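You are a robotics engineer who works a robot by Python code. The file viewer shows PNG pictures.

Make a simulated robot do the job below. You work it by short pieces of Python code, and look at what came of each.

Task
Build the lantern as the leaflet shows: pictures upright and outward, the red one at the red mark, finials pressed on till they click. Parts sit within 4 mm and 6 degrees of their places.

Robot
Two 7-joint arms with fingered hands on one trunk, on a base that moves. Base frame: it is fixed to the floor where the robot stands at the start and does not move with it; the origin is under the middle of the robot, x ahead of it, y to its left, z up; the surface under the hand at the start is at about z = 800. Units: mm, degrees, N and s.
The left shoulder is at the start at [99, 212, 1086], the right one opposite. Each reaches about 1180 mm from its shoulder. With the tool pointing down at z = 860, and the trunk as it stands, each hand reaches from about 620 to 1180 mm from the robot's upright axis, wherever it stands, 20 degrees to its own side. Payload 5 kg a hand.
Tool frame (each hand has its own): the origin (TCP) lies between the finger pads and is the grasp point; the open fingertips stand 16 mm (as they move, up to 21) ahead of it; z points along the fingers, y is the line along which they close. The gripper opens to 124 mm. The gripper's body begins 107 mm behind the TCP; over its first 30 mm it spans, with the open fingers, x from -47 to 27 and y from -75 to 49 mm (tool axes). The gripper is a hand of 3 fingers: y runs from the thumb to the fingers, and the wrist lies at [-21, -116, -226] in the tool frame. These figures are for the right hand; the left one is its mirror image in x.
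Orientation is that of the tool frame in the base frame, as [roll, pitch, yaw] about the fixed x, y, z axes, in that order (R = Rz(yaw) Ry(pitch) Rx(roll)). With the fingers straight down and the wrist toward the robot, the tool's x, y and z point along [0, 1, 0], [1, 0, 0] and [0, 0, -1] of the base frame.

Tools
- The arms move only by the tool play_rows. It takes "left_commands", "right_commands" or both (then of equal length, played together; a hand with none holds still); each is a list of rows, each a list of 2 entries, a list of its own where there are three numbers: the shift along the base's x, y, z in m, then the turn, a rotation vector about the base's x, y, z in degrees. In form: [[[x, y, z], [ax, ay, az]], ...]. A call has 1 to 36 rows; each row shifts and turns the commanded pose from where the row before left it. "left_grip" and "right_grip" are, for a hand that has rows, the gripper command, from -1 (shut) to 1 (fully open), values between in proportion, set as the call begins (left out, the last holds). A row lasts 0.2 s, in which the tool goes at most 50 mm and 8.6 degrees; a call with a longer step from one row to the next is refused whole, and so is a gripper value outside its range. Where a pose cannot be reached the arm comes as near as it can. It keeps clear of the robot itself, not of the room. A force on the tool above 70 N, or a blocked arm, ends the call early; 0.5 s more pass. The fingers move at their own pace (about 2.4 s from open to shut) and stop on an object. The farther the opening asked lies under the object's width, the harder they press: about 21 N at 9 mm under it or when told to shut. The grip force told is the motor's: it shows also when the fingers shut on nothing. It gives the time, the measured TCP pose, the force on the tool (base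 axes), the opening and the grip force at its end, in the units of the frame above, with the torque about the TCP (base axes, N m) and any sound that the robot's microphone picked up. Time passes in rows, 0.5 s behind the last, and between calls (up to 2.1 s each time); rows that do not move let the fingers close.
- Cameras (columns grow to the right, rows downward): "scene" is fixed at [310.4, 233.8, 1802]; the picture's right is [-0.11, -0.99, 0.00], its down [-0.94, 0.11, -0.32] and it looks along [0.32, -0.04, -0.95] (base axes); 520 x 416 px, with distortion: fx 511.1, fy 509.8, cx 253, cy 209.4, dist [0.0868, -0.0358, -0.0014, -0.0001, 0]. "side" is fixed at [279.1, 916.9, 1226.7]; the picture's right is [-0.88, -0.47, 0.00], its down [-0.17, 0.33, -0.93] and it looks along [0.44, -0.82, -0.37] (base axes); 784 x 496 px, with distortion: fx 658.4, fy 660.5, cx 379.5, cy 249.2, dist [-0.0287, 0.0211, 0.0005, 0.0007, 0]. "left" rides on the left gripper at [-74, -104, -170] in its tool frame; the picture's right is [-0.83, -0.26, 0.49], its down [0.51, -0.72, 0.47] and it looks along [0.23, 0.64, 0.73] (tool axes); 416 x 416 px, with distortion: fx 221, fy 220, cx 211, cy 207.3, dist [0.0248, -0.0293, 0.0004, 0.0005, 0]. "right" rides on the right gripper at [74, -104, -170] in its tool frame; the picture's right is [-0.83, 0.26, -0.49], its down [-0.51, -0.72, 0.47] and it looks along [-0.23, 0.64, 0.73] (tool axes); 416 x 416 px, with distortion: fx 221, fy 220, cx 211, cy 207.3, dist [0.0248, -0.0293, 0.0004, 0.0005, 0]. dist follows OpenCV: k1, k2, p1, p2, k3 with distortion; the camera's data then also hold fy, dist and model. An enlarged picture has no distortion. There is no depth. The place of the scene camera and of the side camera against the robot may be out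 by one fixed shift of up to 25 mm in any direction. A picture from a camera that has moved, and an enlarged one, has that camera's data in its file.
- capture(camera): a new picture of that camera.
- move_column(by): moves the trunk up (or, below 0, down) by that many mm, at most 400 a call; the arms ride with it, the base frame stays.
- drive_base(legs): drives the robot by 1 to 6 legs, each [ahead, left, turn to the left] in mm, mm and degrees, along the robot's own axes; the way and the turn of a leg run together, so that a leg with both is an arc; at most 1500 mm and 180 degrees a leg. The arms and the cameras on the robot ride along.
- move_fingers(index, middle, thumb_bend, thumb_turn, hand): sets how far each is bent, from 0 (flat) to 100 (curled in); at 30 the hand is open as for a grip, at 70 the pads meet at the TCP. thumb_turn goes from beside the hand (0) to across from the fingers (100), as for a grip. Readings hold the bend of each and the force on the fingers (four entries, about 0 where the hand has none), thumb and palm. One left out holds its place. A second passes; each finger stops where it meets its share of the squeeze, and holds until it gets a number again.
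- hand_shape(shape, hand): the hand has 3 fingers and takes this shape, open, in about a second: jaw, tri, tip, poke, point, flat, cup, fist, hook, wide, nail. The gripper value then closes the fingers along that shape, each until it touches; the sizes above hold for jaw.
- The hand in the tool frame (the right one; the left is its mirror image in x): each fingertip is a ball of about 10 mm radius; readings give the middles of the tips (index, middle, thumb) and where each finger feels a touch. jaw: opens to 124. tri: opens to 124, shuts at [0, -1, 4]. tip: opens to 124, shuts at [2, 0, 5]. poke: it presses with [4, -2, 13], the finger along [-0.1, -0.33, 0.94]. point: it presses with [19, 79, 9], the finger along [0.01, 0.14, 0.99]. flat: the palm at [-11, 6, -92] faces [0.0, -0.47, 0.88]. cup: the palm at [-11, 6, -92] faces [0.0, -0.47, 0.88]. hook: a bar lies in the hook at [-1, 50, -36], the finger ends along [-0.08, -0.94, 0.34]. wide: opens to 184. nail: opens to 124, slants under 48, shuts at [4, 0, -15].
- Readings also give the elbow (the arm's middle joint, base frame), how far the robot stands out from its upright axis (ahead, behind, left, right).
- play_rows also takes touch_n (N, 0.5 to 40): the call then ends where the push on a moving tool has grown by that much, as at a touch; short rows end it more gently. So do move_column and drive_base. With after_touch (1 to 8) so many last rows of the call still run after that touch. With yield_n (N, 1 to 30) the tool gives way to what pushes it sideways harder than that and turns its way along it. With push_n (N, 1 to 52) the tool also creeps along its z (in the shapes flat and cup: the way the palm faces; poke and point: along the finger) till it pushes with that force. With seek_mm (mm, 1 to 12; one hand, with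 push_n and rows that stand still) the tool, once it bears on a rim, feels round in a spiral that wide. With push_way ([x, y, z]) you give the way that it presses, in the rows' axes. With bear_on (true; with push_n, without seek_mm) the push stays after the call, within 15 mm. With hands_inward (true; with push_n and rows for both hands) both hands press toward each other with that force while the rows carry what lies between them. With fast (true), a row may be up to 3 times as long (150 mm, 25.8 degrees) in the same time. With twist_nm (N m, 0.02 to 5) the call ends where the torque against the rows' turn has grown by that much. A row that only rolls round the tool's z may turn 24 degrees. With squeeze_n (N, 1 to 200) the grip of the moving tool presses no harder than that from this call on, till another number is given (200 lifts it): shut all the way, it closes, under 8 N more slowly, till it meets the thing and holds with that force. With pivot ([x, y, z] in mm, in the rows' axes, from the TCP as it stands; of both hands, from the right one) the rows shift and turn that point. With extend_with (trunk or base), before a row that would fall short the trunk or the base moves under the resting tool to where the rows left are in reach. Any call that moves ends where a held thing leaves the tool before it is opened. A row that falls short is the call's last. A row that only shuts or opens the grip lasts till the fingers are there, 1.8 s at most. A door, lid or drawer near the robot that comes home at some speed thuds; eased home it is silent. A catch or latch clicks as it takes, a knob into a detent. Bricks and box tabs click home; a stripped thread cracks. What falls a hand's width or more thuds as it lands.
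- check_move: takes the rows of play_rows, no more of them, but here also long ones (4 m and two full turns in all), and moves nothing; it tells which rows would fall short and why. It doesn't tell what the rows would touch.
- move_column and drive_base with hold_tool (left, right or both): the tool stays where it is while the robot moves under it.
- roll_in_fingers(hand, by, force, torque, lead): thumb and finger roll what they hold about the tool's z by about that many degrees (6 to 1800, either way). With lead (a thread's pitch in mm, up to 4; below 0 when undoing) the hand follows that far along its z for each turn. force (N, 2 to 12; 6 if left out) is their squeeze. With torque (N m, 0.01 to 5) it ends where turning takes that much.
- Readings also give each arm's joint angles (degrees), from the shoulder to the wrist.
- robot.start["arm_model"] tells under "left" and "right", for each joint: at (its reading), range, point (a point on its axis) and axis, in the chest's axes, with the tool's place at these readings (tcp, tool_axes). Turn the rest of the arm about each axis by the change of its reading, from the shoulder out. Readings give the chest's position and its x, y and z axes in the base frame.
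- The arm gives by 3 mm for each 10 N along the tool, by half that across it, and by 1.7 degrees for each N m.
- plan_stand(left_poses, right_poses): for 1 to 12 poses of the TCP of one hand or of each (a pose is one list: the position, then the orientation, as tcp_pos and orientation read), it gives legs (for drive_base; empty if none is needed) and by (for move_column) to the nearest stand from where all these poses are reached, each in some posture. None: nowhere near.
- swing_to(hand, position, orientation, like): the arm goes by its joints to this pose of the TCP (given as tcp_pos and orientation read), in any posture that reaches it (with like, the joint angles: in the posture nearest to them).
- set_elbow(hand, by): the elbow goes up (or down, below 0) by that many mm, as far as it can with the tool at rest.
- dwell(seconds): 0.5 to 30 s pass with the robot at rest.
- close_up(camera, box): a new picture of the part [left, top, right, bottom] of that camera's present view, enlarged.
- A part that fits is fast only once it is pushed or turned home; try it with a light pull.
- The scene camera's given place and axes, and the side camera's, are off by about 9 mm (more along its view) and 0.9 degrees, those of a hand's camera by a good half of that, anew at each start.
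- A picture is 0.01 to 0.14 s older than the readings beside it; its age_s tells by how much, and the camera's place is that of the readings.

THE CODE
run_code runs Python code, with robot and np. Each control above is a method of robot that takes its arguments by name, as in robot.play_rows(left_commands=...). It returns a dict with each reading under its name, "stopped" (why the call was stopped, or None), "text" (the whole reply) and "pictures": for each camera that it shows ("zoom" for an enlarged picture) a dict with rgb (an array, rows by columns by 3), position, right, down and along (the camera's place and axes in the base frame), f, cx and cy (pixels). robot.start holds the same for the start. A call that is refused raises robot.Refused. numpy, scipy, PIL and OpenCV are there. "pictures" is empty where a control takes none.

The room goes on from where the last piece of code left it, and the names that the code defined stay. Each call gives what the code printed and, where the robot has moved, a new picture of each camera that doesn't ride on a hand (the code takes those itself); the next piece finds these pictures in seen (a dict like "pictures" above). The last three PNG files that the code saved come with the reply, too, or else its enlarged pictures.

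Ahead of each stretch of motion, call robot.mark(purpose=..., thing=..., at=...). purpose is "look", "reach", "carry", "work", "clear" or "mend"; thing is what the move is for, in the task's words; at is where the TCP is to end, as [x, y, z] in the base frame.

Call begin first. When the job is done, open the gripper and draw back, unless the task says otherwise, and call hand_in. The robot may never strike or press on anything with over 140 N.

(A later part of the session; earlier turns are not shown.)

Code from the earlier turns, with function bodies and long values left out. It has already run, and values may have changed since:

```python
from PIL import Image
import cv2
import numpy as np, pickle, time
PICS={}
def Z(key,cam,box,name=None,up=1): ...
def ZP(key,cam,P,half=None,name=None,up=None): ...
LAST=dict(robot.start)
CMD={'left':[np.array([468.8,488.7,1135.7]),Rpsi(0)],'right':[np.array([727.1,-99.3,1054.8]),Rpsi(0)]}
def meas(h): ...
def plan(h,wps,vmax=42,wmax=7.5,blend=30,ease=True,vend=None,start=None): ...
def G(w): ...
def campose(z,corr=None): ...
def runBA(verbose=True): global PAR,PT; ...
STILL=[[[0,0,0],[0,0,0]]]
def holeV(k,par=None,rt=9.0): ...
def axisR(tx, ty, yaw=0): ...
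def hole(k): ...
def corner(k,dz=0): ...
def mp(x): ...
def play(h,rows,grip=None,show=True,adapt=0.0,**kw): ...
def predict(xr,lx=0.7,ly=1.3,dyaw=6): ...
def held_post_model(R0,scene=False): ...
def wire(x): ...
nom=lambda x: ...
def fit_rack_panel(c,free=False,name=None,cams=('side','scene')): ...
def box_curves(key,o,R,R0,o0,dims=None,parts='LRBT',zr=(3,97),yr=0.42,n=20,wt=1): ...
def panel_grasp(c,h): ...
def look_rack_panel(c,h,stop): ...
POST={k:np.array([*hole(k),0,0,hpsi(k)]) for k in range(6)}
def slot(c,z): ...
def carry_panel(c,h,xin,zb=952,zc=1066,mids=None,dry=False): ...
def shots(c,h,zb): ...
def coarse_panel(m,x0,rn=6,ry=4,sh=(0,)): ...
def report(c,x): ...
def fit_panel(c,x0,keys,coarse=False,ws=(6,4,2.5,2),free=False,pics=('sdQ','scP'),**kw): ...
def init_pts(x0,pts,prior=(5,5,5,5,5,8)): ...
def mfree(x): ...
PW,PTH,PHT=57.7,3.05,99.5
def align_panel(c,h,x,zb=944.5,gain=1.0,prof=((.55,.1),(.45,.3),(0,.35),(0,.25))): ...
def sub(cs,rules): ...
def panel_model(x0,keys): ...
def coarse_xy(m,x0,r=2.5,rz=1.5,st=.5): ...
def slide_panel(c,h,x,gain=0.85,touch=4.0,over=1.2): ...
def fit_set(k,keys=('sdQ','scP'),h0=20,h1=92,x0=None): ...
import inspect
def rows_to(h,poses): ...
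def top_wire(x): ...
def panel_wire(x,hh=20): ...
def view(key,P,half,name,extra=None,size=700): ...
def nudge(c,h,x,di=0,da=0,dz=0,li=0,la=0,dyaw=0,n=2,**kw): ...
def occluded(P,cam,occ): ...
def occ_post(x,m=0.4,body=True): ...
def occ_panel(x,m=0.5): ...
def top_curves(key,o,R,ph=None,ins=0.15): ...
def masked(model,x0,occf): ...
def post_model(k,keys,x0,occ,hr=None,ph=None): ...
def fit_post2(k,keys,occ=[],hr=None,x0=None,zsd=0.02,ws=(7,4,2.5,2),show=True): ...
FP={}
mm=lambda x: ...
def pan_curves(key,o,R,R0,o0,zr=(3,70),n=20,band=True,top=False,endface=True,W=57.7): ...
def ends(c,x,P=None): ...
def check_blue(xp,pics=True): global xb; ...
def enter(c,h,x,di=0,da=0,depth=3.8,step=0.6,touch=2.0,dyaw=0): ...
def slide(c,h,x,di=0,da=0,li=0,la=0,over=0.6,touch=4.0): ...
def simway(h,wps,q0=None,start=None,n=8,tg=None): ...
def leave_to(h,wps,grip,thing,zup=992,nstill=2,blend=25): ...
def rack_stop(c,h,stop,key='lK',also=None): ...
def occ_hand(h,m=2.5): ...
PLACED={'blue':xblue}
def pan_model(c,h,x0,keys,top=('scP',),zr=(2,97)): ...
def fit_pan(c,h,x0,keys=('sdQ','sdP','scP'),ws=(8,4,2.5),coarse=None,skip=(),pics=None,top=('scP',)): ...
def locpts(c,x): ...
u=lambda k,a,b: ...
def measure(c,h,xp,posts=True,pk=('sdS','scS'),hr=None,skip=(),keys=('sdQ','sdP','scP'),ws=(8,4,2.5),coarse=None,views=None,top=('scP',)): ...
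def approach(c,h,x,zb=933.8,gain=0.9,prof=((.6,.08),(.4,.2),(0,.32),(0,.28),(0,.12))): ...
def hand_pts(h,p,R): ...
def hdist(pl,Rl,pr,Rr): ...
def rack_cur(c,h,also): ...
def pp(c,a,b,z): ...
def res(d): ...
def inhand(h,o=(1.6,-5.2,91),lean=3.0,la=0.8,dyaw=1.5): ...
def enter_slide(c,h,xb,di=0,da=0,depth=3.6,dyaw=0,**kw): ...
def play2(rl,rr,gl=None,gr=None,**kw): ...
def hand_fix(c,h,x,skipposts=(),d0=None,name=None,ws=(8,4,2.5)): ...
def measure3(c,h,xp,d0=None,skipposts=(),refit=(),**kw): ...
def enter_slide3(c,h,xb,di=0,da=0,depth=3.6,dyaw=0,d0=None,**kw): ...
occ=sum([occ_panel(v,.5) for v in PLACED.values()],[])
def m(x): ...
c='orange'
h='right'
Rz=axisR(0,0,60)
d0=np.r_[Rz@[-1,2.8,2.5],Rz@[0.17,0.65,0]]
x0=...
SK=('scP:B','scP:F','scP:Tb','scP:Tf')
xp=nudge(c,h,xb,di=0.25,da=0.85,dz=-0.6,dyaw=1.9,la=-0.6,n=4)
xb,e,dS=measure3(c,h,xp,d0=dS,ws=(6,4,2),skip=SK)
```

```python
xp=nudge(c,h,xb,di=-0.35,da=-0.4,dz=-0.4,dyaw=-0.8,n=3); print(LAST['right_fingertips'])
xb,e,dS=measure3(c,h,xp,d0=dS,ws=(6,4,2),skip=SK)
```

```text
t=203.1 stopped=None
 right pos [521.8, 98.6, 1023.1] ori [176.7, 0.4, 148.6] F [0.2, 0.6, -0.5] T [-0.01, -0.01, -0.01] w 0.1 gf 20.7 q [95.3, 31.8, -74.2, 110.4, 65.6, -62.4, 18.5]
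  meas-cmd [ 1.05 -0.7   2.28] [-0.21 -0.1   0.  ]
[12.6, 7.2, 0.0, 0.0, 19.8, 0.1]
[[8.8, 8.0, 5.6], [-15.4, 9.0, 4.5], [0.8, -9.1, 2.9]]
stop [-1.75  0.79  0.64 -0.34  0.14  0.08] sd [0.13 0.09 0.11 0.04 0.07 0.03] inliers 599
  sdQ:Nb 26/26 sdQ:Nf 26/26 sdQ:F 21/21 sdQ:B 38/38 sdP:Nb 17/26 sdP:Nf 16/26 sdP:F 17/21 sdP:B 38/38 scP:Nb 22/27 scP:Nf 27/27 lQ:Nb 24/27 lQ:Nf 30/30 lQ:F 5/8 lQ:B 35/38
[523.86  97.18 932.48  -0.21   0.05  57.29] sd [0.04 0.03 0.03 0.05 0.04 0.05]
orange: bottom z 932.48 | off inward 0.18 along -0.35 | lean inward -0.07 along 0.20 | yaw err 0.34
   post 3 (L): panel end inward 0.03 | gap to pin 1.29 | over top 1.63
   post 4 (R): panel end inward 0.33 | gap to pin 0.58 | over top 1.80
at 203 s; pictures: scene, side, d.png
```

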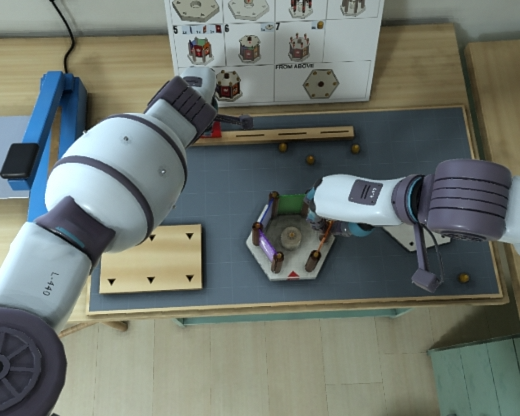

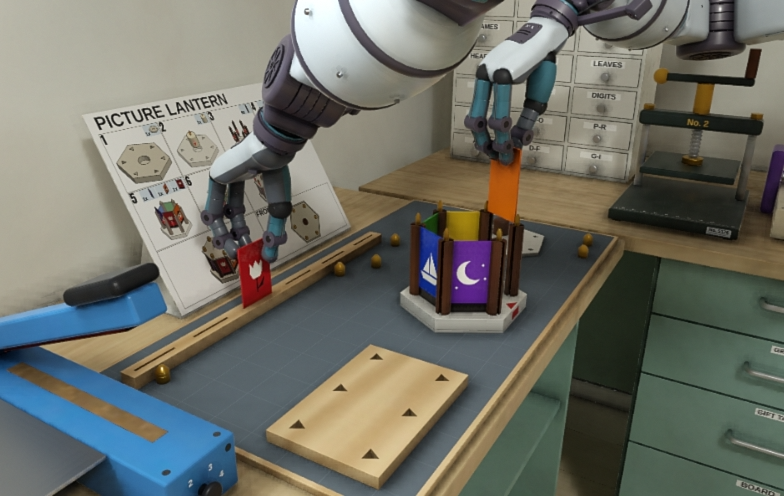

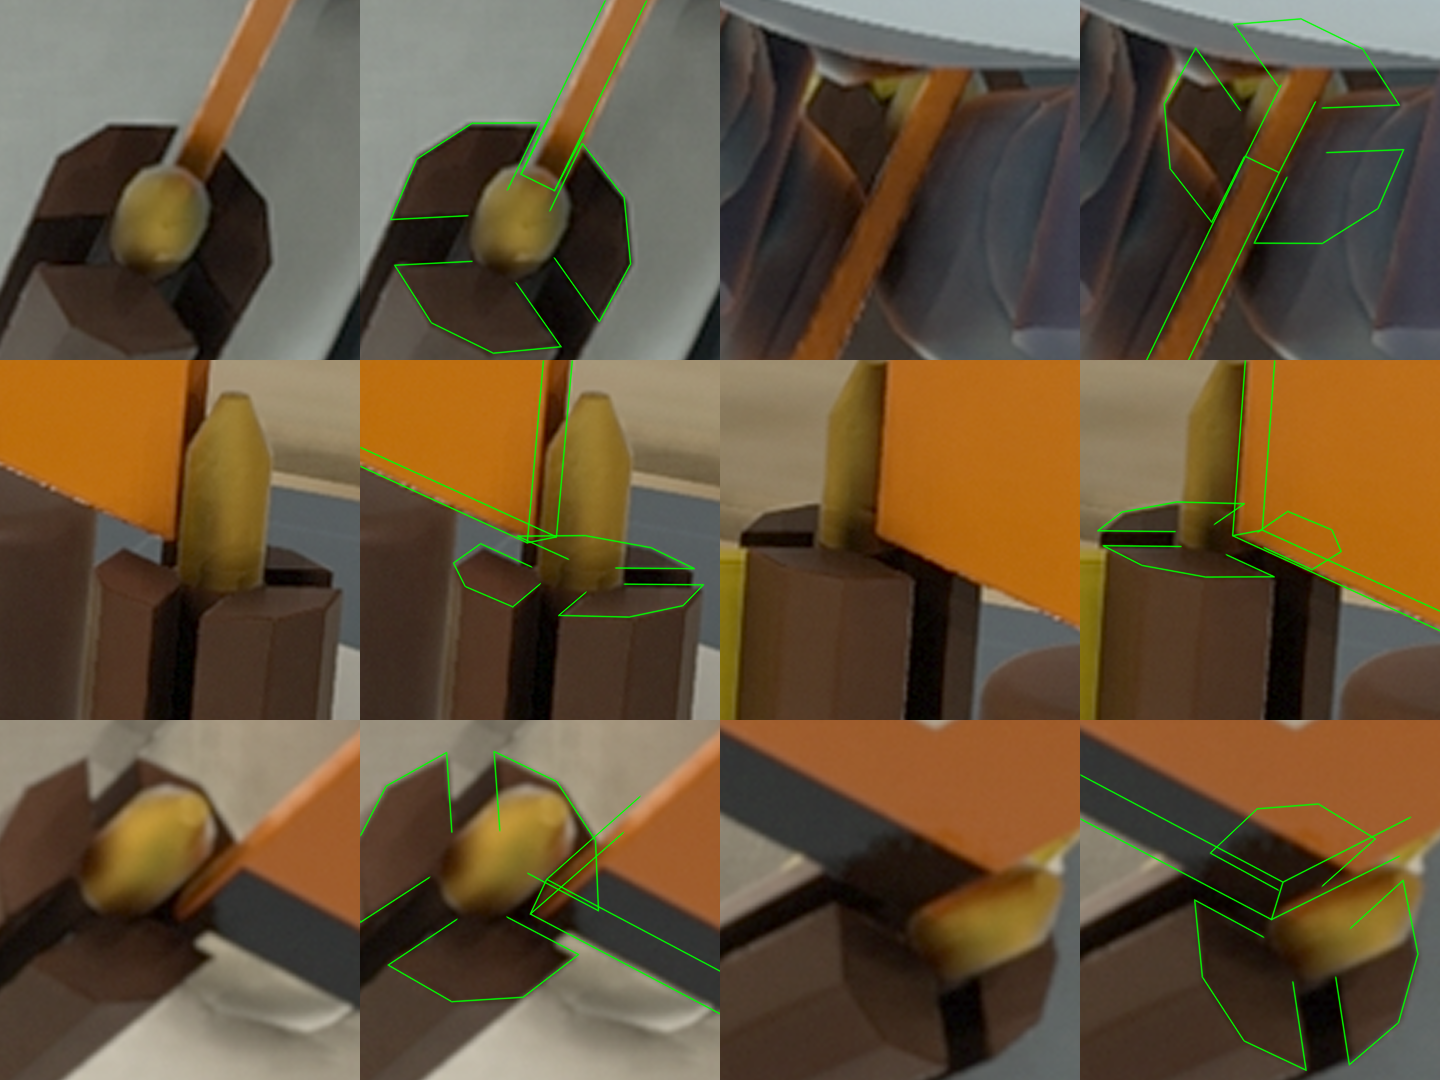

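```python
xb=enter_slide3(c,h,xb,di=-0.08,da=0.15,depth=4.2,d0=dS,skip=SK)
```

```text
t=205.5 stopped=None
 right pos [521.6, 97.0, 1019.4] ori [176.7, 0.4, 148.6] F [-0.4, -0.4, 0.3] T [0.0, -0.01, 0.0] w 0.1 gf 21.3 q [95.2, 31.9, -74.8, 110.3, 65.4, -61.8, 18.5]
  meas-cmd [ 1.02 -2.32  2.78] [-0.21 -0.1   0.  ]
[13.0, 6.7, 0.0, 0.1, 19.7, 0.1] 
stop [ 1.07  1.35 -1.62 -0.73  1.01 -0.02] sd [0.14 0.08 0.11 0.04 0.07 0.03] inliers 561
  sdQ:Nb 25/25 sdQ:Nf 25/25 sdQ:F 16/16 sdQ:B 28/28 sdP:Nb 16/25 sdP:Nf 14/25 sdP:F 12/16 sdP:B 28/28 scP:Nb 23/26 scP:Nf 26/26 lQ:Nb 27/29 lQ:Nf 29/29 lQ:F 1/3 lQ:B 31/31
[524.19  96.35 928.8   -0.46  -0.19  56.95] sd [0.05 0.04 0.03 0.05 0.04 0.07]
orange: bottom z 928.80 | off inward -0.33 along -1.08 | lean inward -0.41 along 0.28 | yaw err -0.01
   post 3 (L): panel end inward -0.33 | gap to pin 2.01 | over top -2.09
   post 4 (R): panel end inward -0.34 | gap to pin -0.15 | over top -1.86
t=211.0 stopped=stopped in row 24 (right hand): the force on the tool changed by as much as was asked; the commanded pose now lies on the row's line, as far along as the tool got
 right pos [521.0, 99.6, 920.5] ori [176.7, 0.4, 148.7] F [0.3, -0.5, 0.9] T [-0.03, 0.0, 0.01] w 0.1 gf 21.5 q [88.2, 31.7, -78.3, 107.6, 58.3, -55.7, 17.2]
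  meas-cmd [ 0.53 -0.57  0.06] [-0.08 -0.42  0.1 ]
[13.8, 6.4, 0.0, 0.0, 20.2, 0.0] foot over base by cmd 3.4 by reading 0.7
at 211 s; pictures: scene, side, d.png, a.png, b.png
```

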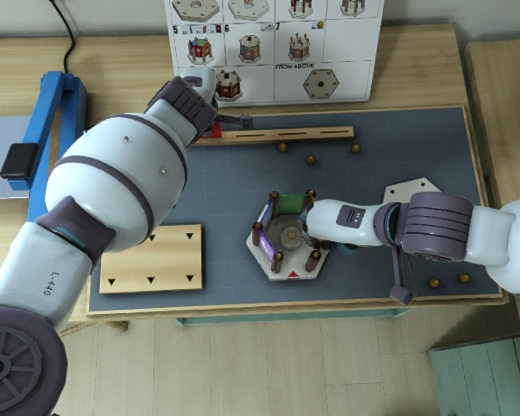

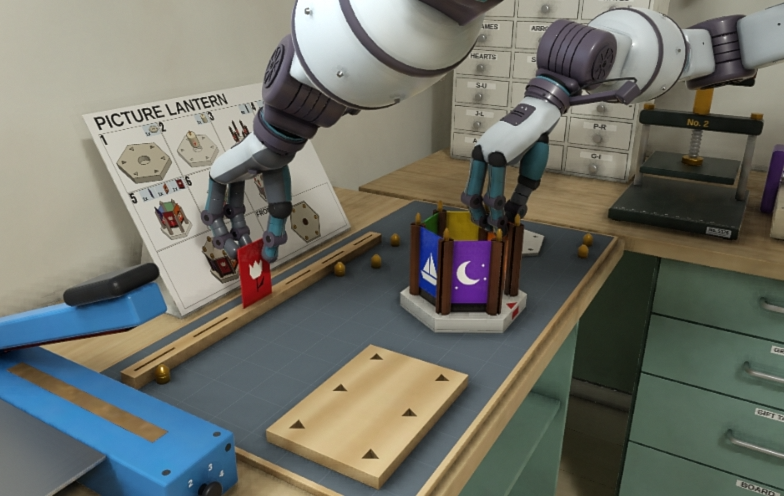

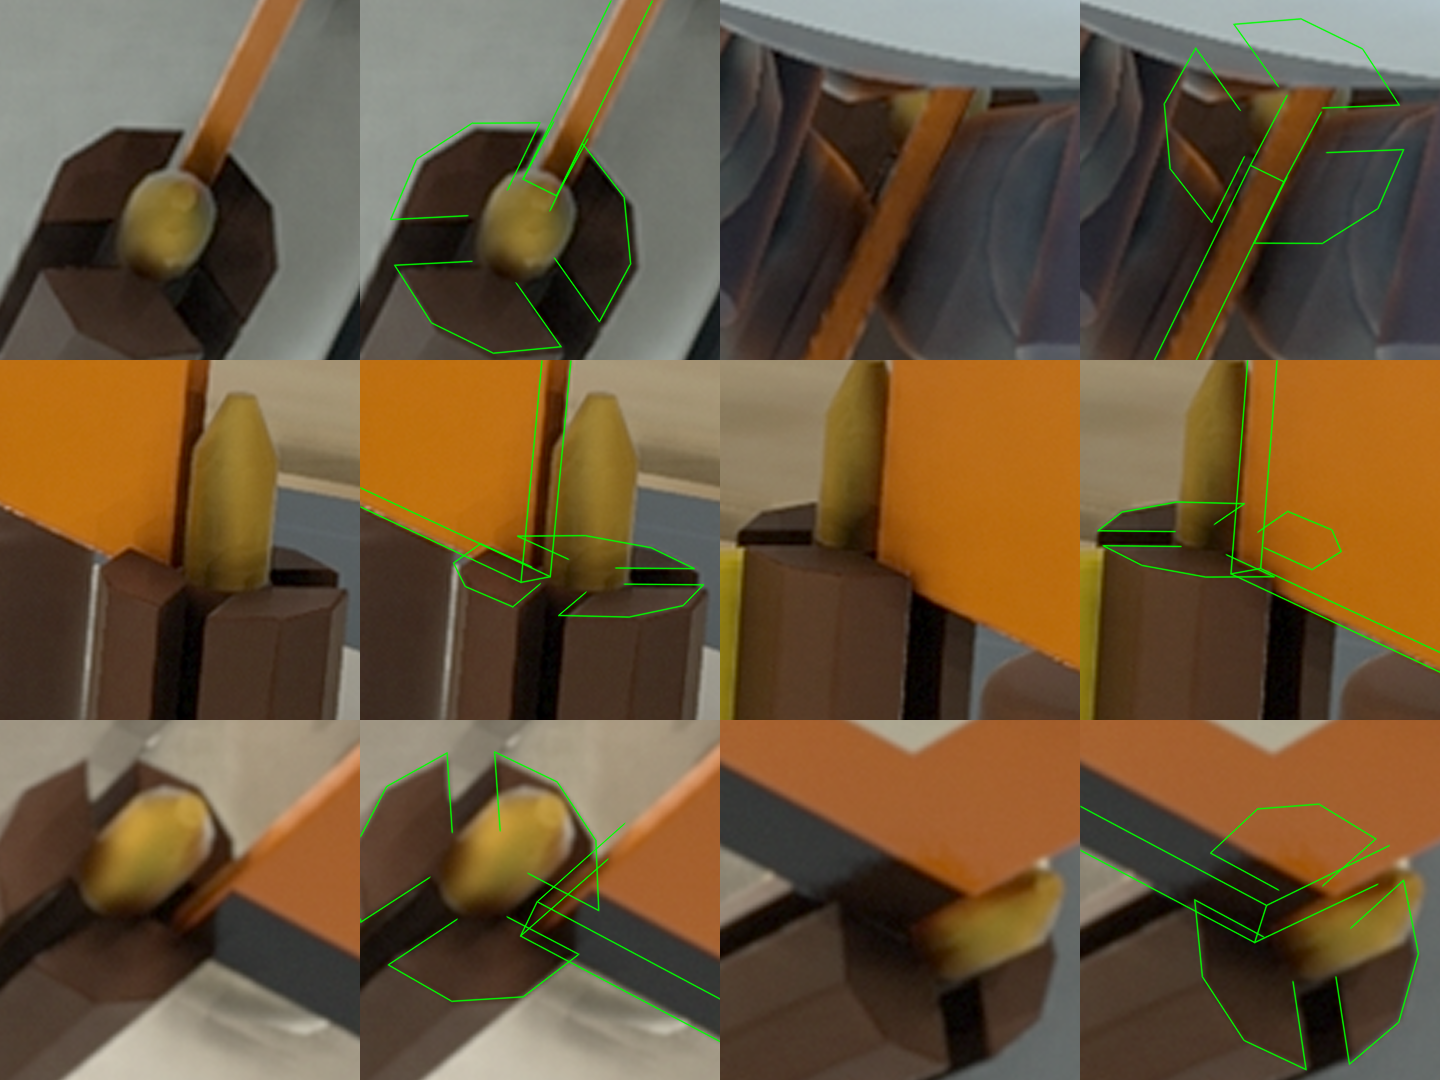

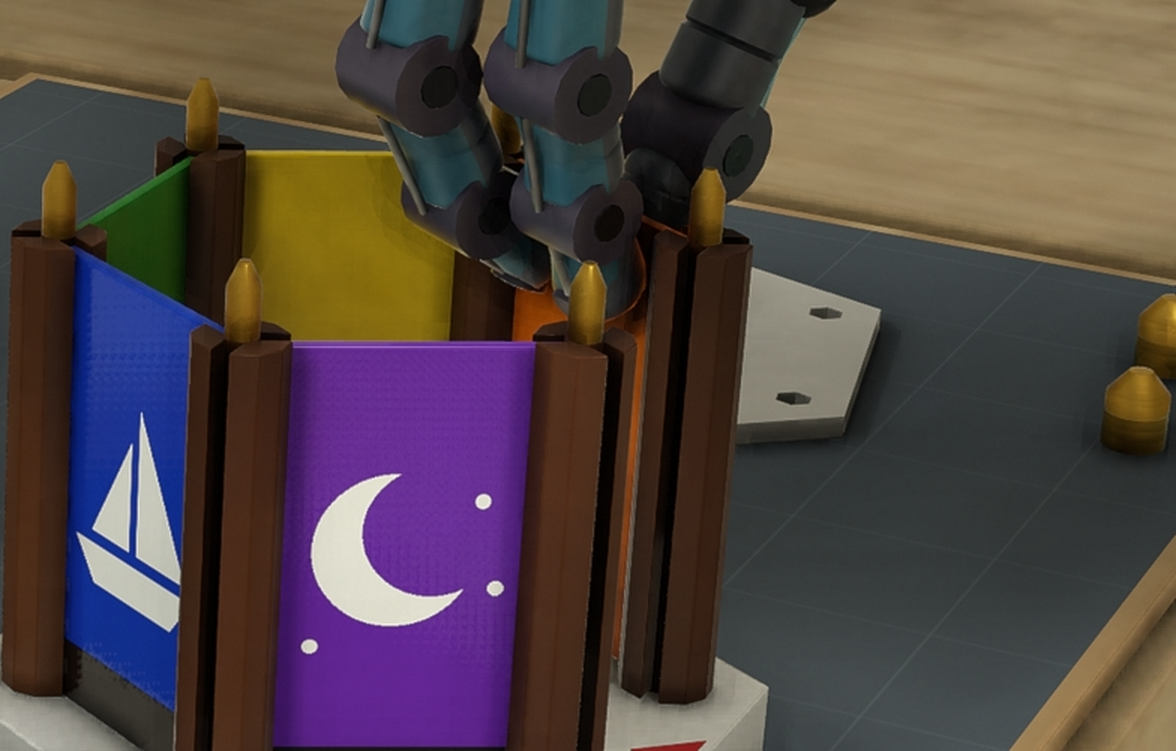

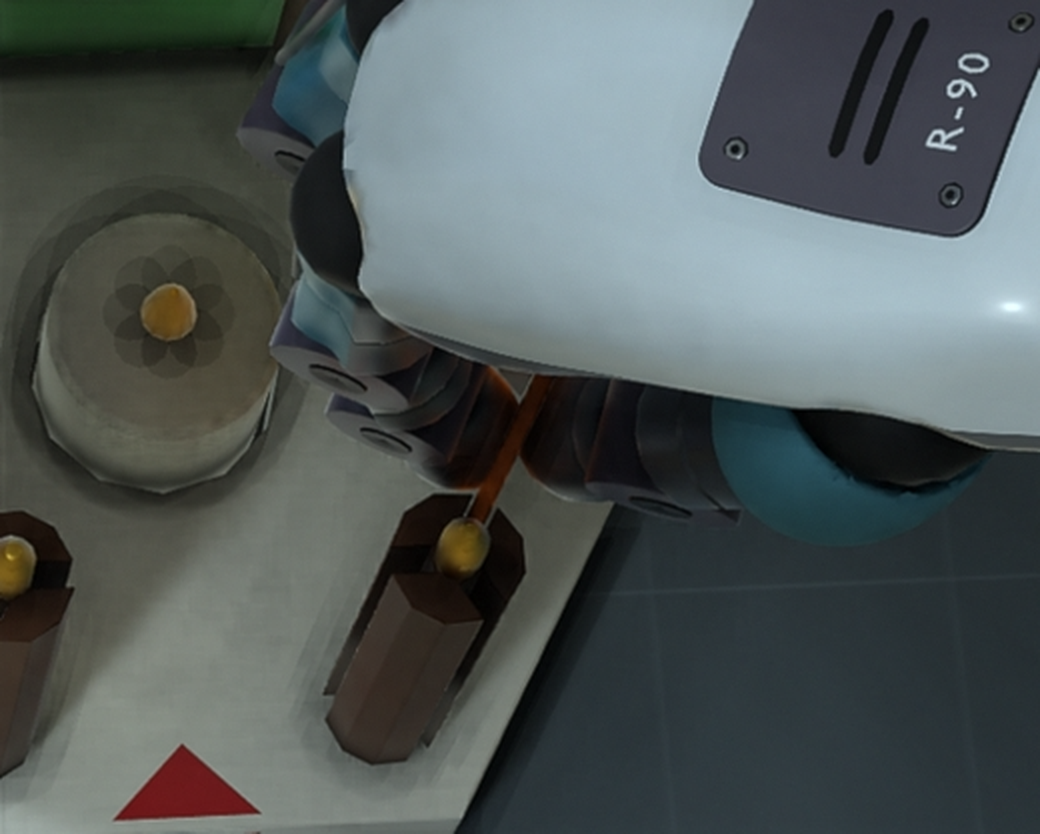

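```python
print(PAR[6:]); kn=np.array([PAR[6],PAR[7],842.])
p,R=CMD['right']; pl_=np.array([PAR[0],PAR[1],960.])
rows=simway('right',[(np.r_[p[:2],992],R),(kn+[0,0,110],69),(kn,69),(kn+[0,0,150],69),(pl_+[0,0,32],57),(pl_,57)],tg=[500,150,935]); print(robot.check_move(right_commands=rows)['text'][:300])
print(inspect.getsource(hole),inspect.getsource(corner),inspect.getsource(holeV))
print({k:np.round(v,1) for k,v in PT.items() if k[0] in 'fkl'})
```

```text
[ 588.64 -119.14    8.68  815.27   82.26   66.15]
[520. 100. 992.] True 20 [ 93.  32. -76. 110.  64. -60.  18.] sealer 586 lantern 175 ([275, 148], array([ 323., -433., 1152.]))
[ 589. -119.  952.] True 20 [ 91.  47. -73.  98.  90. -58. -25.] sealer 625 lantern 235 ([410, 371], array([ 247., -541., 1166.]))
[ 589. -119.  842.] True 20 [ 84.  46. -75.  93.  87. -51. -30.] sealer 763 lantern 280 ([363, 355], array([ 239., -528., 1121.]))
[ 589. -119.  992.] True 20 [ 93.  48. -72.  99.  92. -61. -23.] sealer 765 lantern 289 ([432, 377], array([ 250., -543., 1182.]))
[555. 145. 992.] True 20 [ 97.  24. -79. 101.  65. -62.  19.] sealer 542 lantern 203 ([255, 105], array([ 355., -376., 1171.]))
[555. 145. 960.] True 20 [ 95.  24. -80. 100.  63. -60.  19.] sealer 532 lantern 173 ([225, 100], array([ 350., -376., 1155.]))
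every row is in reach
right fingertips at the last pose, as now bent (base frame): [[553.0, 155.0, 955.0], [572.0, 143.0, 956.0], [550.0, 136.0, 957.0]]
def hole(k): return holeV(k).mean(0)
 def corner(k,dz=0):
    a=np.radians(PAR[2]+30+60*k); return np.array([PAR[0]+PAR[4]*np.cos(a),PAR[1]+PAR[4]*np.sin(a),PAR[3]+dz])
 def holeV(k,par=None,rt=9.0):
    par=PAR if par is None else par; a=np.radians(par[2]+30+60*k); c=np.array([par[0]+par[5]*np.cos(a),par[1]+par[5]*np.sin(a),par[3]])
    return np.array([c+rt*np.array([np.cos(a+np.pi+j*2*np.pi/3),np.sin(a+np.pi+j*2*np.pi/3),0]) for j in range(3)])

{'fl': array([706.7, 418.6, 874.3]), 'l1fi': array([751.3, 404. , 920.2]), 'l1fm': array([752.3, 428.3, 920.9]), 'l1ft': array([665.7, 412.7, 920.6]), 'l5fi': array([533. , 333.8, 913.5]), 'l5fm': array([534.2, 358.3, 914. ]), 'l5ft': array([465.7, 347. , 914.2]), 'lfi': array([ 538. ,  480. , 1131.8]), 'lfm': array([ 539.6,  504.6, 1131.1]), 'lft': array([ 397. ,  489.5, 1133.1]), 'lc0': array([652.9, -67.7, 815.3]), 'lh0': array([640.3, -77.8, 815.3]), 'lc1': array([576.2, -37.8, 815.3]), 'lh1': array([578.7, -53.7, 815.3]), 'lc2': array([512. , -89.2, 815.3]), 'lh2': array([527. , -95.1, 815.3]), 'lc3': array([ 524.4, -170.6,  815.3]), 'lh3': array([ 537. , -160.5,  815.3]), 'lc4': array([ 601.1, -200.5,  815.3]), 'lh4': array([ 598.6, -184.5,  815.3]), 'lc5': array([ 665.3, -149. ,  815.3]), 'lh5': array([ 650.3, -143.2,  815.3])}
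at 211 s; pictures: scene, side
```

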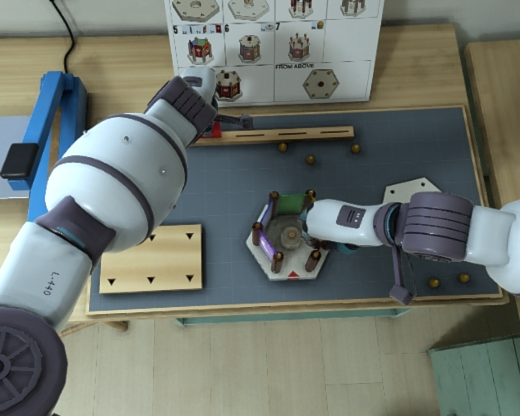

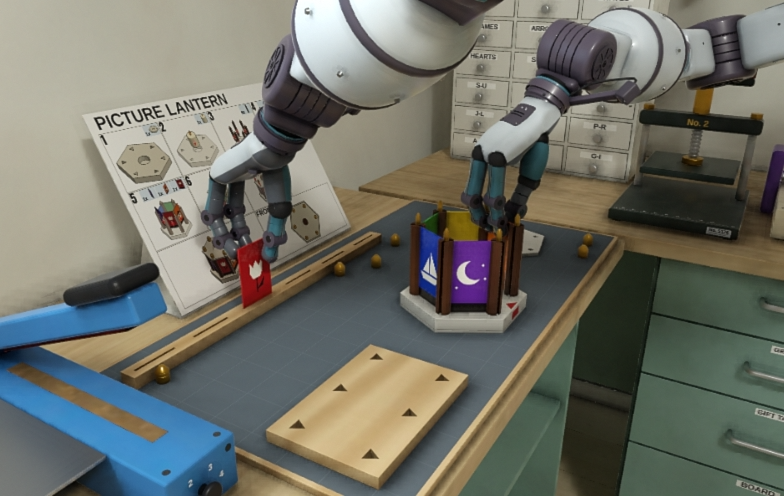

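```python
p,R=CMD['right']
robot.mark(purpose='clear',thing='orange picture panel',at=(p+[0,0,70]).tolist())
r=play('right',STILL,grip=G(28)); print(r['right_finger forces'])
rr,_,_=plan('right',[(np.r_[p[:2],992],R),(np.array([570,-60,985.]),66),(kn+[0,0,85],69)],blend=30)
rl=[[[0,-0.0025,0],[0,0,0]]]
robot.mark(purpose='reach',thing='red picture panel and lid',at=(kn+[0,0,85]).tolist())
r=play2(rl,rr,gl=-1); print(r['left_fingertips'])
ZP('scS','scene',[555,145,885],half=54,name='b.png'); ZP('sdS','side',[535,145,890],half=75,name='c.png')
occ=sum([occ_panel(v,.5) for v in PLACED.values()],[])
for k in range(5): FP[k],m=fit_post2(k,('sdS','scS'),occ,x0=POST[k])
```

```text
t=212.5 stopped=None
 right pos [521.0, 99.6, 920.3] ori [176.7, 0.4, 148.7] F [-0.3, 1.0, -0.1] T [0.02, 0.01, 0.0] w 28.5 gf 0.1 q [88.2, 31.7, -78.3, 107.6, 58.3, -55.7, 17.2]
  meas-cmd [ 0.53 -0.57 -0.14] [-0.08 -0.42  0.1 ]
[0.0, 0.0, 0.0, 0.1, 0.1, 0.0]
t=215.2 stopped=stopped in row 9 (right hand): the arm was blocked (forearm on something outside); the commanded pose is now the measured one
 left pos [801.3, 291.8, 905.2] ori [-179.8, 0.4, 87.5] F [0.5, -1.0, 0.5] T [-0.02, -0.05, 0.03] w 0.0 gf 21.2 q [119.2, 37.5, -122.6, 71.7, 76.8, -34.2, 46.0]
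t=215.2 stopped=stopped in row 9 (right hand): the arm was blocked (forearm on something outside); the commanded pose is now the measured one
 right pos [583.0, -47.8, 976.1] ori [179.6, 0.3, 157.1] F [0.5, -0.5, -0.2] T [0.01, 0.04, 0.03] w 28.5 gf 0.2 q [92.5, 43.0, -72.9, 101.1, 84.1, -58.8, -13.7]
Traceback (most recent call last):
  File "code133", line 7, in <module>
    r=play2(rl,rr,gl=-1); print(r['left_fingertips'])
  File "code118", line 8, in play2
    assert r['stopped'] is None, r['text']
           ^^^^^^^^^^^^^^^^^^^^
AssertionError: time: 215.2
left_tcp_pos: [801.3, 291.8, 905.2]
left_orientation: [-179.8, 0.4, 87.5]
left_wrist_force: [0.5, -1.0, 0.5]
left_wrist_torque: [-0.02, -0.05, 0.03]
left_width: 0.0
left_gripper_force: 21.2
left_shape: jaw
left_bend: [70.0, 71.0, 69.0, 100.0]
left_finger forces: [14.5, 4.9, 0.0, 0.1, 19.1, 0.1]
left_fingertips: [[-5.8, 5.8, 4.4], [14.5, 7.4, 3.8], [-0.1, -12.2, 3.1]]
left_touch: [[-5.7, -1.4, 4.3], [15.1, -1.3, 3.6], [-0.6, -3.2, 3.2]]
left_joint angles: [119.2, 37.5, -122.6, 71.7, 76.8, -34.2, 46.0]
left_elbow: [316.2, 483.6, 1312.9]
right_tcp_pos: [583.0, -47.8, 976.1]
right_orientation: [179.6, 0.3, 157.1]
right_wrist_force: [0.5, -0.5, -0.2]
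right_wrist_torque: [0.01, 0.04, 0.03]
right_width: 28.5
right_gripper_force: 0.2
right_shape: jaw
right_bend: [61.0, 61.0, 61.0, 100.0]
right_finger forces: [0.0, 0.0, 0.1, 0.0, 0.1, 0.0]
right_fingertips: [[7.3, 22.8, 5.4], [-15.9, 22.7, 4.8], [0.1, -23.9, 2.6]]
right_joint angles: [92.5, 43.0, -72.9, 101.1, 84.1, -58.8, -13.7]
right_elbow: [272.7, -511.6, 1166.7]
left joints allow a turn about the tool's z of: [80.0, -110.0]
right joints allow a turn about the tool's z of: [170.0, -160.0]
the right forearm leant on something, up to 66 N
trunk travel left (down, up): [-476.0, 87.0]
robot x, y, heading: [-135.5, 1.8, 0.2]
stands out: [1001.0, 260.0, 578.0, 597.0]
chest position: [-96.5, 6.3, 1294.0]
chest axes: [[0.9218, 0.0009, -0.3877], [-0.0028, 1.0, -0.0042], [0.3877, 0.0049, 0.9218]]
hardest press of base, trunk or arm so far: 56 N
stops so far: 1
stopped in row 9 (right hand): the arm was blocked (forearm on something outside); the commanded pose is now the measured one
at 215 s; hardest press of base, trunk or arm so far: 56 N; pictures: scene, side
```

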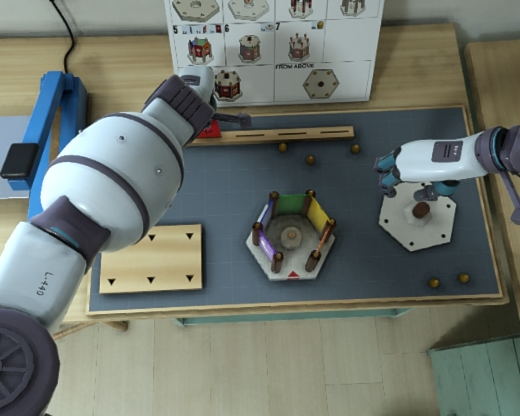

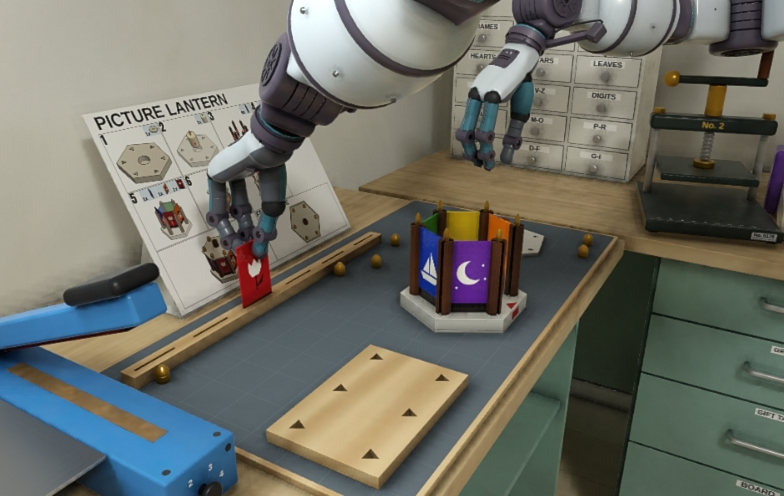

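```python
Z('sdX','side',[560,0,784,260],name='a.png',up=1.5)
A=robot.start['pictures']['side']['rgb']; B=robot.capture(camera='side')['pictures']['side']['rgb']
Image.fromarray(np.hstack([np.asarray(A)[:300,540:],np.asarray(B)[:300,540:]]).astype(np.uint8)).resize((244*2*3,900),Image.LANCZOS).save('b.png')
ZP('sdK','side',[798,293,875],half=70,name='c.png')
print(PICS['sdX']['rgb'].shape)
```

```text
(501, 784, 3)
at 215 s; hardest press of base, trunk or arm so far: 56 N; pictures: a.png, b.png, c.png
```

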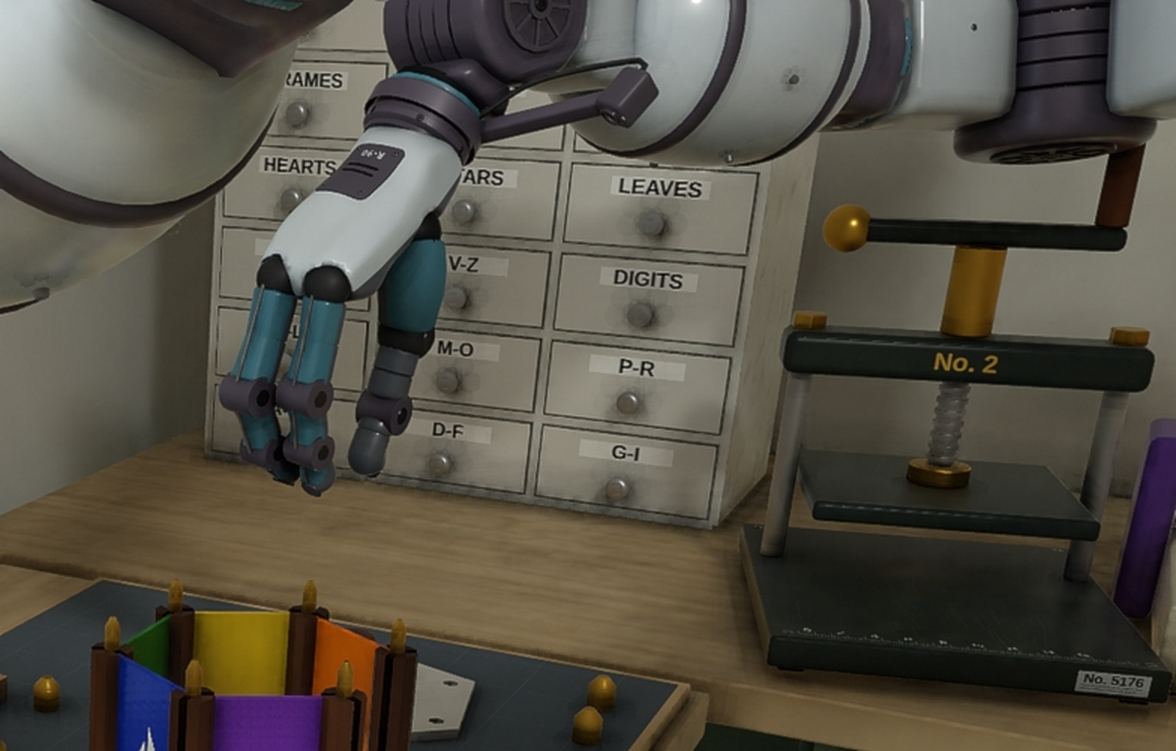

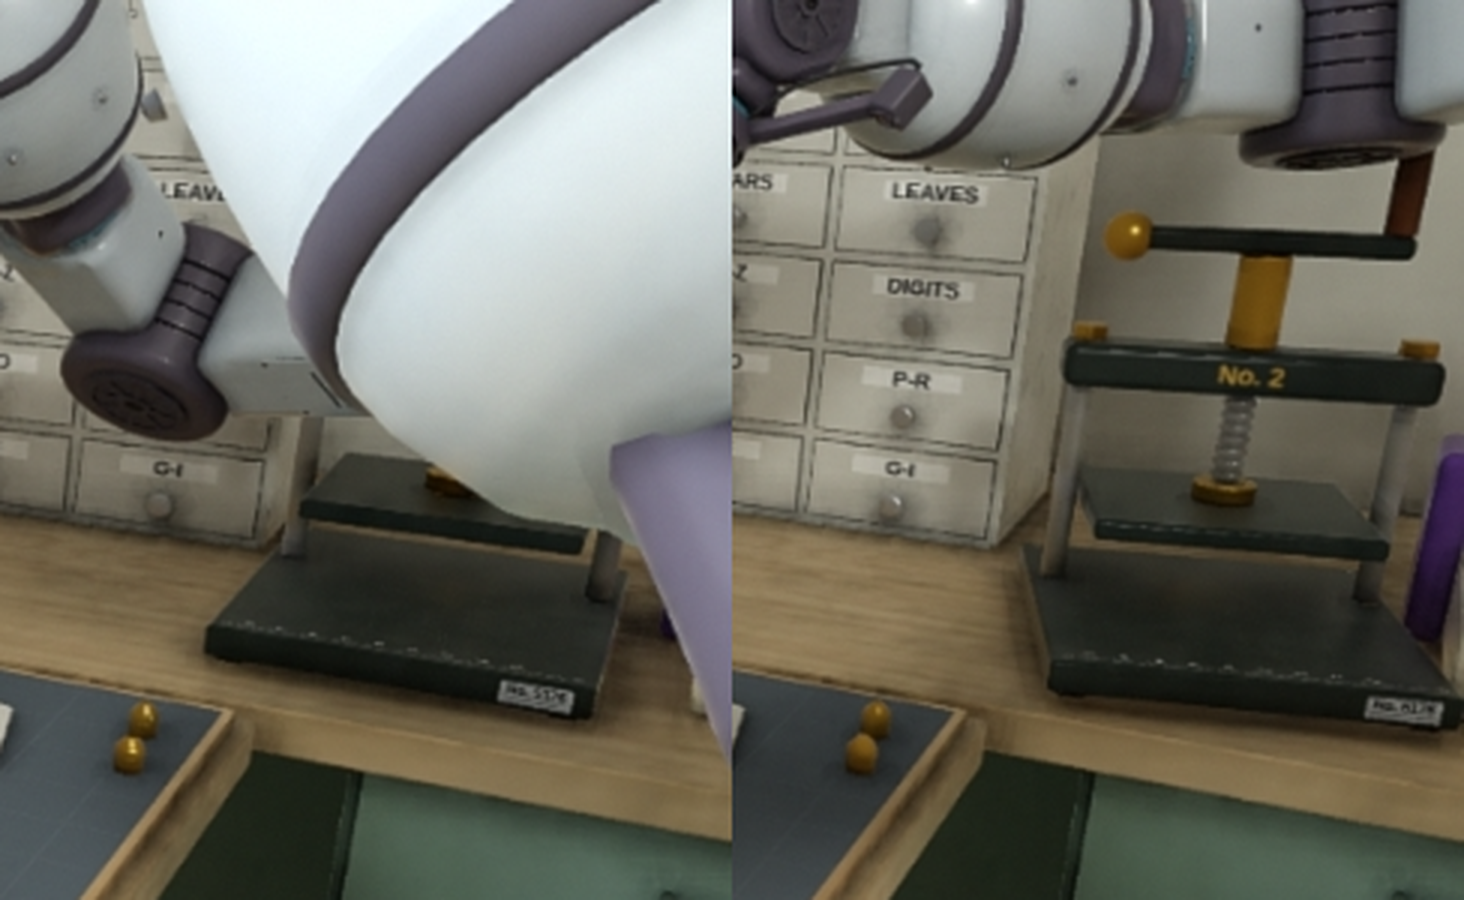

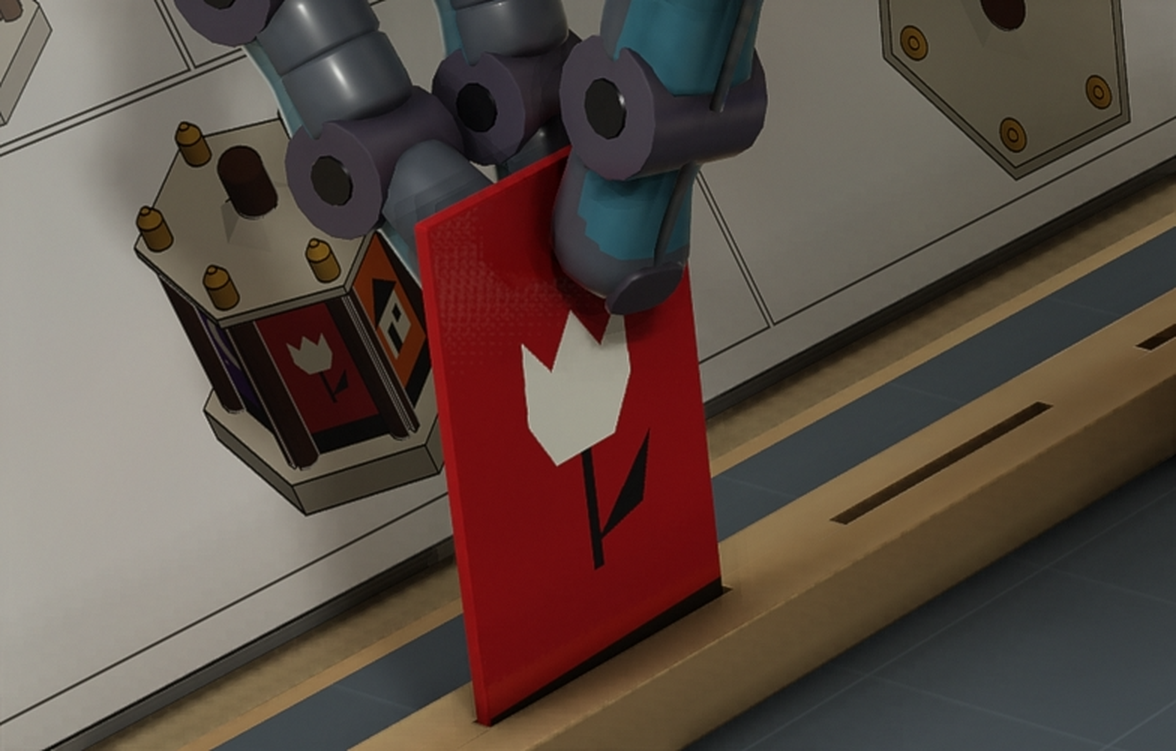

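```python
Ps=robot.start['pictures']['side']
def side_ray(uv):
    z=dict(Ps); z['cam']='side'; R=np.array([z['right'],z['down'],z['along']],float).T; u_,s_,vt=np.linalg.svd(R); z['R']=u_@vt; z['position']=np.array(z['position'],float)
    K=np.array([[z['f'],0,z['cx']],[0,z['fy'],z['cy']],[0,0,1]]); x,y=cv2.undistortPoints(np.array([[uv]],float),K,np.array(z['dist']))[0,0]
    c_,Rc=campose(z); return c_,Rc@[x,y,1]
def onz_(uv,zz): c_,d_=side_ray(uv); return c_+d_*(zz-c_[2])/d_[2]
Image.fromarray(np.hstack([np.asarray(A)[150:260,590:],np.asarray(B)[150:260,590:]]).astype(np.uint8)).resize((194*2*4,440),Image.LANCZOS).save('b.png')
f0=lambda x,y:((x+.5)/3-.5+540,(y+.5)/3-.5); f1=lambda x,y:((x-732+.5)/3-.5+540,(y+.5)/3-.5)
for zt in (790,800,810):
    a=[onz_(f0(*q),zt+4) for q in ((205,653),(592,716))]; b=[onz_(f1(*q),zt+4) for q in ((1049,690),(1458,728))]
    ang=lambda P:np.degrees(np.arctan2(*(P[1]-P[0])[[1,0]]))
    print(zt,np.round(a),np.round(b),'len',np.linalg.norm(a[1]-a[0]).round(),np.linalg.norm(b[1]-b[0]).round(),'ang',ang(a).round(1),ang(b).round(1))
zt=800+4+22
print('top corners before',[onz_(f0(*q),zt).round() for q in ((206,627),(595,686),(627,573))])
print('top corners after',[onz_(f1(*q),zt).round() for q in ((1049,661),(1021,545),(1460,699))])
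print('column feet before',[onz_(f0(*q),zt).round() for q in ((293,553),(600,597))],'after',[onz_(f1(*q),zt).round() for q in ((1054,574),(1367,597))])
Z('sdY','side',[600,120,784,260],name='a.png',up=1.5)
r=robot.capture(camera='right'); Image.fromarray(np.asarray(r['pictures']['right']['rgb']).astype(np.uint8)).resize((832,832)).save('c.png')
```

```text
790 [[ 452. -395.  794.]
 [ 216. -389.  794.]] [[ 375. -355.  794.]
 [ 143. -406.  794.]] len 235.0 237.0 ang 178.7 -167.5
800 [[ 447. -364.  804.]
 [ 218. -359.  804.]] [[ 372. -325.  804.]
 [ 146. -376.  804.]] len 230.0 232.0 ang 178.7 -167.5
810 [[ 443. -334.  814.]
 [ 219. -328.  814.]] [[ 370. -296.  814.]
 [ 148. -345.  814.]] len 224.0 226.0 ang 178.7 -167.5
top corners before [array([ 447., -350.,  826.]), array([ 220., -349.,  826.]), array([ 205., -624.,  826.])]
top corners after [array([ 374., -315.,  826.]), array([ 429., -580.,  826.]), array([ 149., -363.,  826.])]
column feet before [array([ 423., -559.,  826.]), array([ 221., -550.,  826.])] after [array([ 397., -513.,  826.]), array([ 199., -562.,  826.])]
at 215 s; hardest press of base, trunk or arm so far: 56 N; pictures: b.png, a.png, c.png
```

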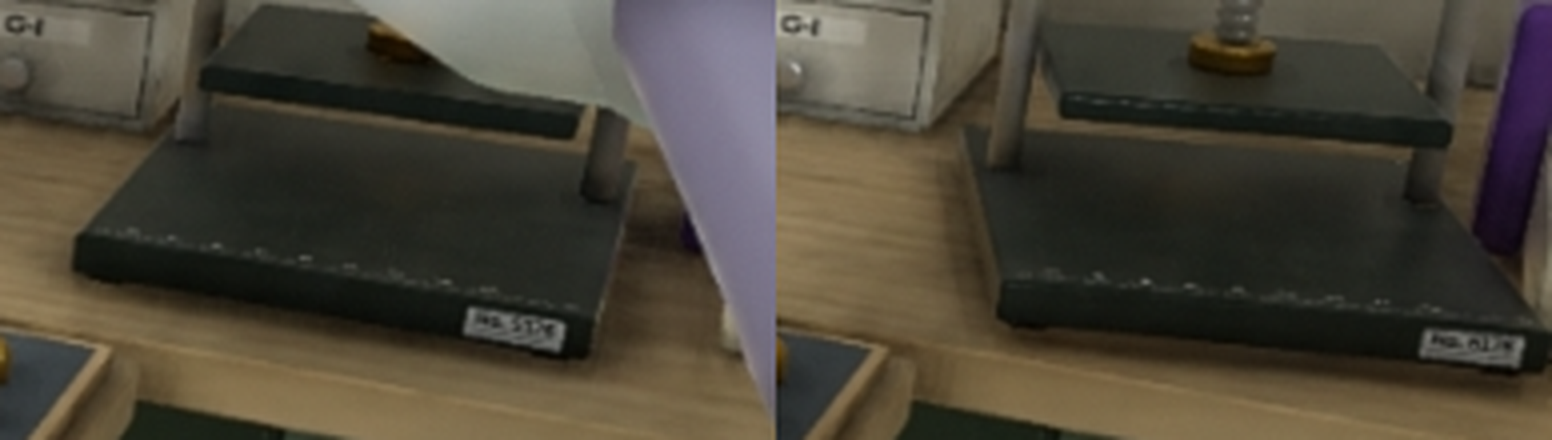

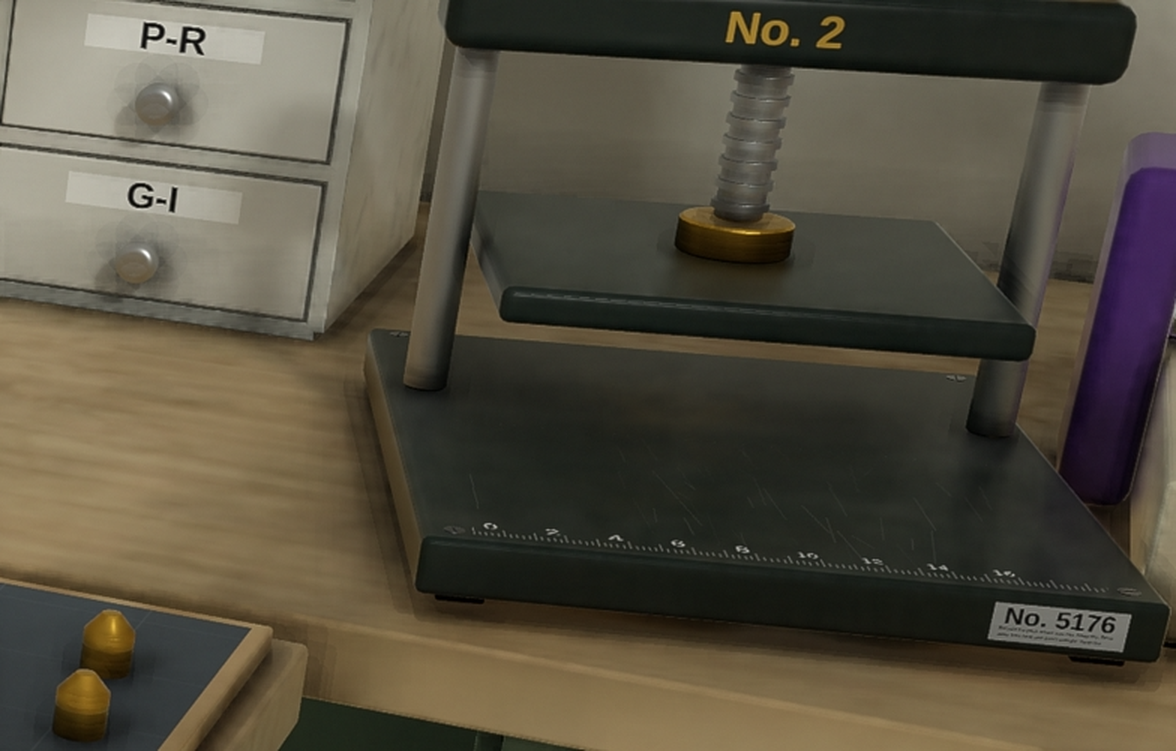

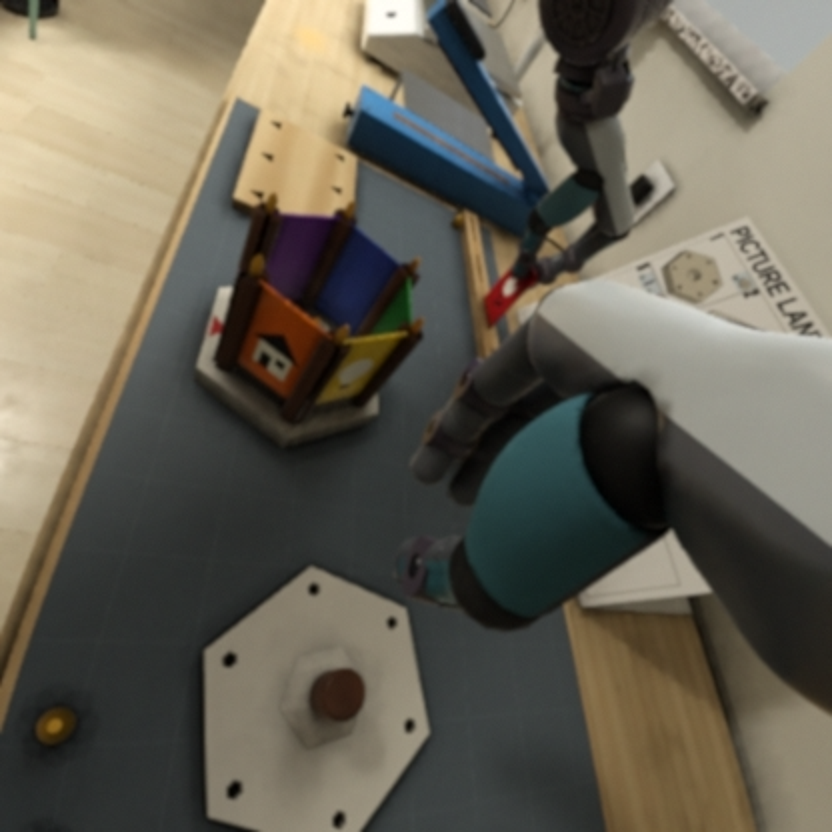

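```python
pm,Rme=meas('right'); CMD['right']=[pm.copy(),Rme.copy()]
CMD['left'][0]=CMD['left'][0]+[0,-2.5,0]
rr,_,_=plan('right',[(np.array([556,15,1000.]),62)],vmax=22)
rl,_,_=plan('left',[(CMD['left'][0]+[0,0,40],CMD['left'][1])],vmax=14); print(len(rl),len(rr))
robot.mark(purpose='mend',thing='right elbow off the press',at=[556,15,1000])
r=play2(rl,rr)
print(r['text'][r['text'].find('trunk travel'):])
Z('sdX','side',[560,0,784,260],name='a.png',up=1.5); Z('sdY','side',[600,120,784,260],name='b.png',up=1.5); ZP('sdK','side',[798,293,895],half=90,name='c.png')
```

```text
6 6
t=217.8 stopped=None
 left pos [801.2, 288.4, 946.0] ori [-179.7, 0.2, 87.6] F [-0.5, -0.1, -0.5] T [0.0, 0.01, 0.01] w 0.0 gf 21.1 q [121.5, 38.7, -120.9, 73.1, 78.4, -37.4, 43.9]
t=217.8 stopped=None
 right pos [555.3, 10.6, 1000.9] ori [179.6, 0.2, 152.1] F [-0.2, 0.2, 0.6] T [-0.01, 0.03, 0.01] w 28.5 gf 0.2 q [94.6, 39.0, -74.3, 106.2, 75.7, -60.5, 2.8]
left meas-cmd [2.21 2.83 2.89] [16.3, 4.8, 0.0, 0.0, 21.1, 0.0] [310.6, 489.0, 1330.0]
right meas-cmd [-0.7 -4.4  0.9] [0.0, 0.0, 0.0, 0.1, 0.0, 0.0] [300.0, -482.3, 1173.3]
trunk travel left (down, up): [-476.0, 87.0]
robot x, y, heading: [-135.3, 1.9, 0.2]
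stands out: [1002.0, 260.0, 580.0, 571.0]
chest position: [-98.0, 1.2, 1294.6]
chest axes: [[0.9225, 0.0032, -0.3859], [-0.0035, 1.0, 0.0], [0.3859, 0.0013, 0.9225]]
hardest press of base, trunk or arm so far: 56 N
stops so far: 1
at 218 s; hardest press of base, trunk or arm so far: 56 N; pictures: scene, side, a.png, b.png, c.png
```

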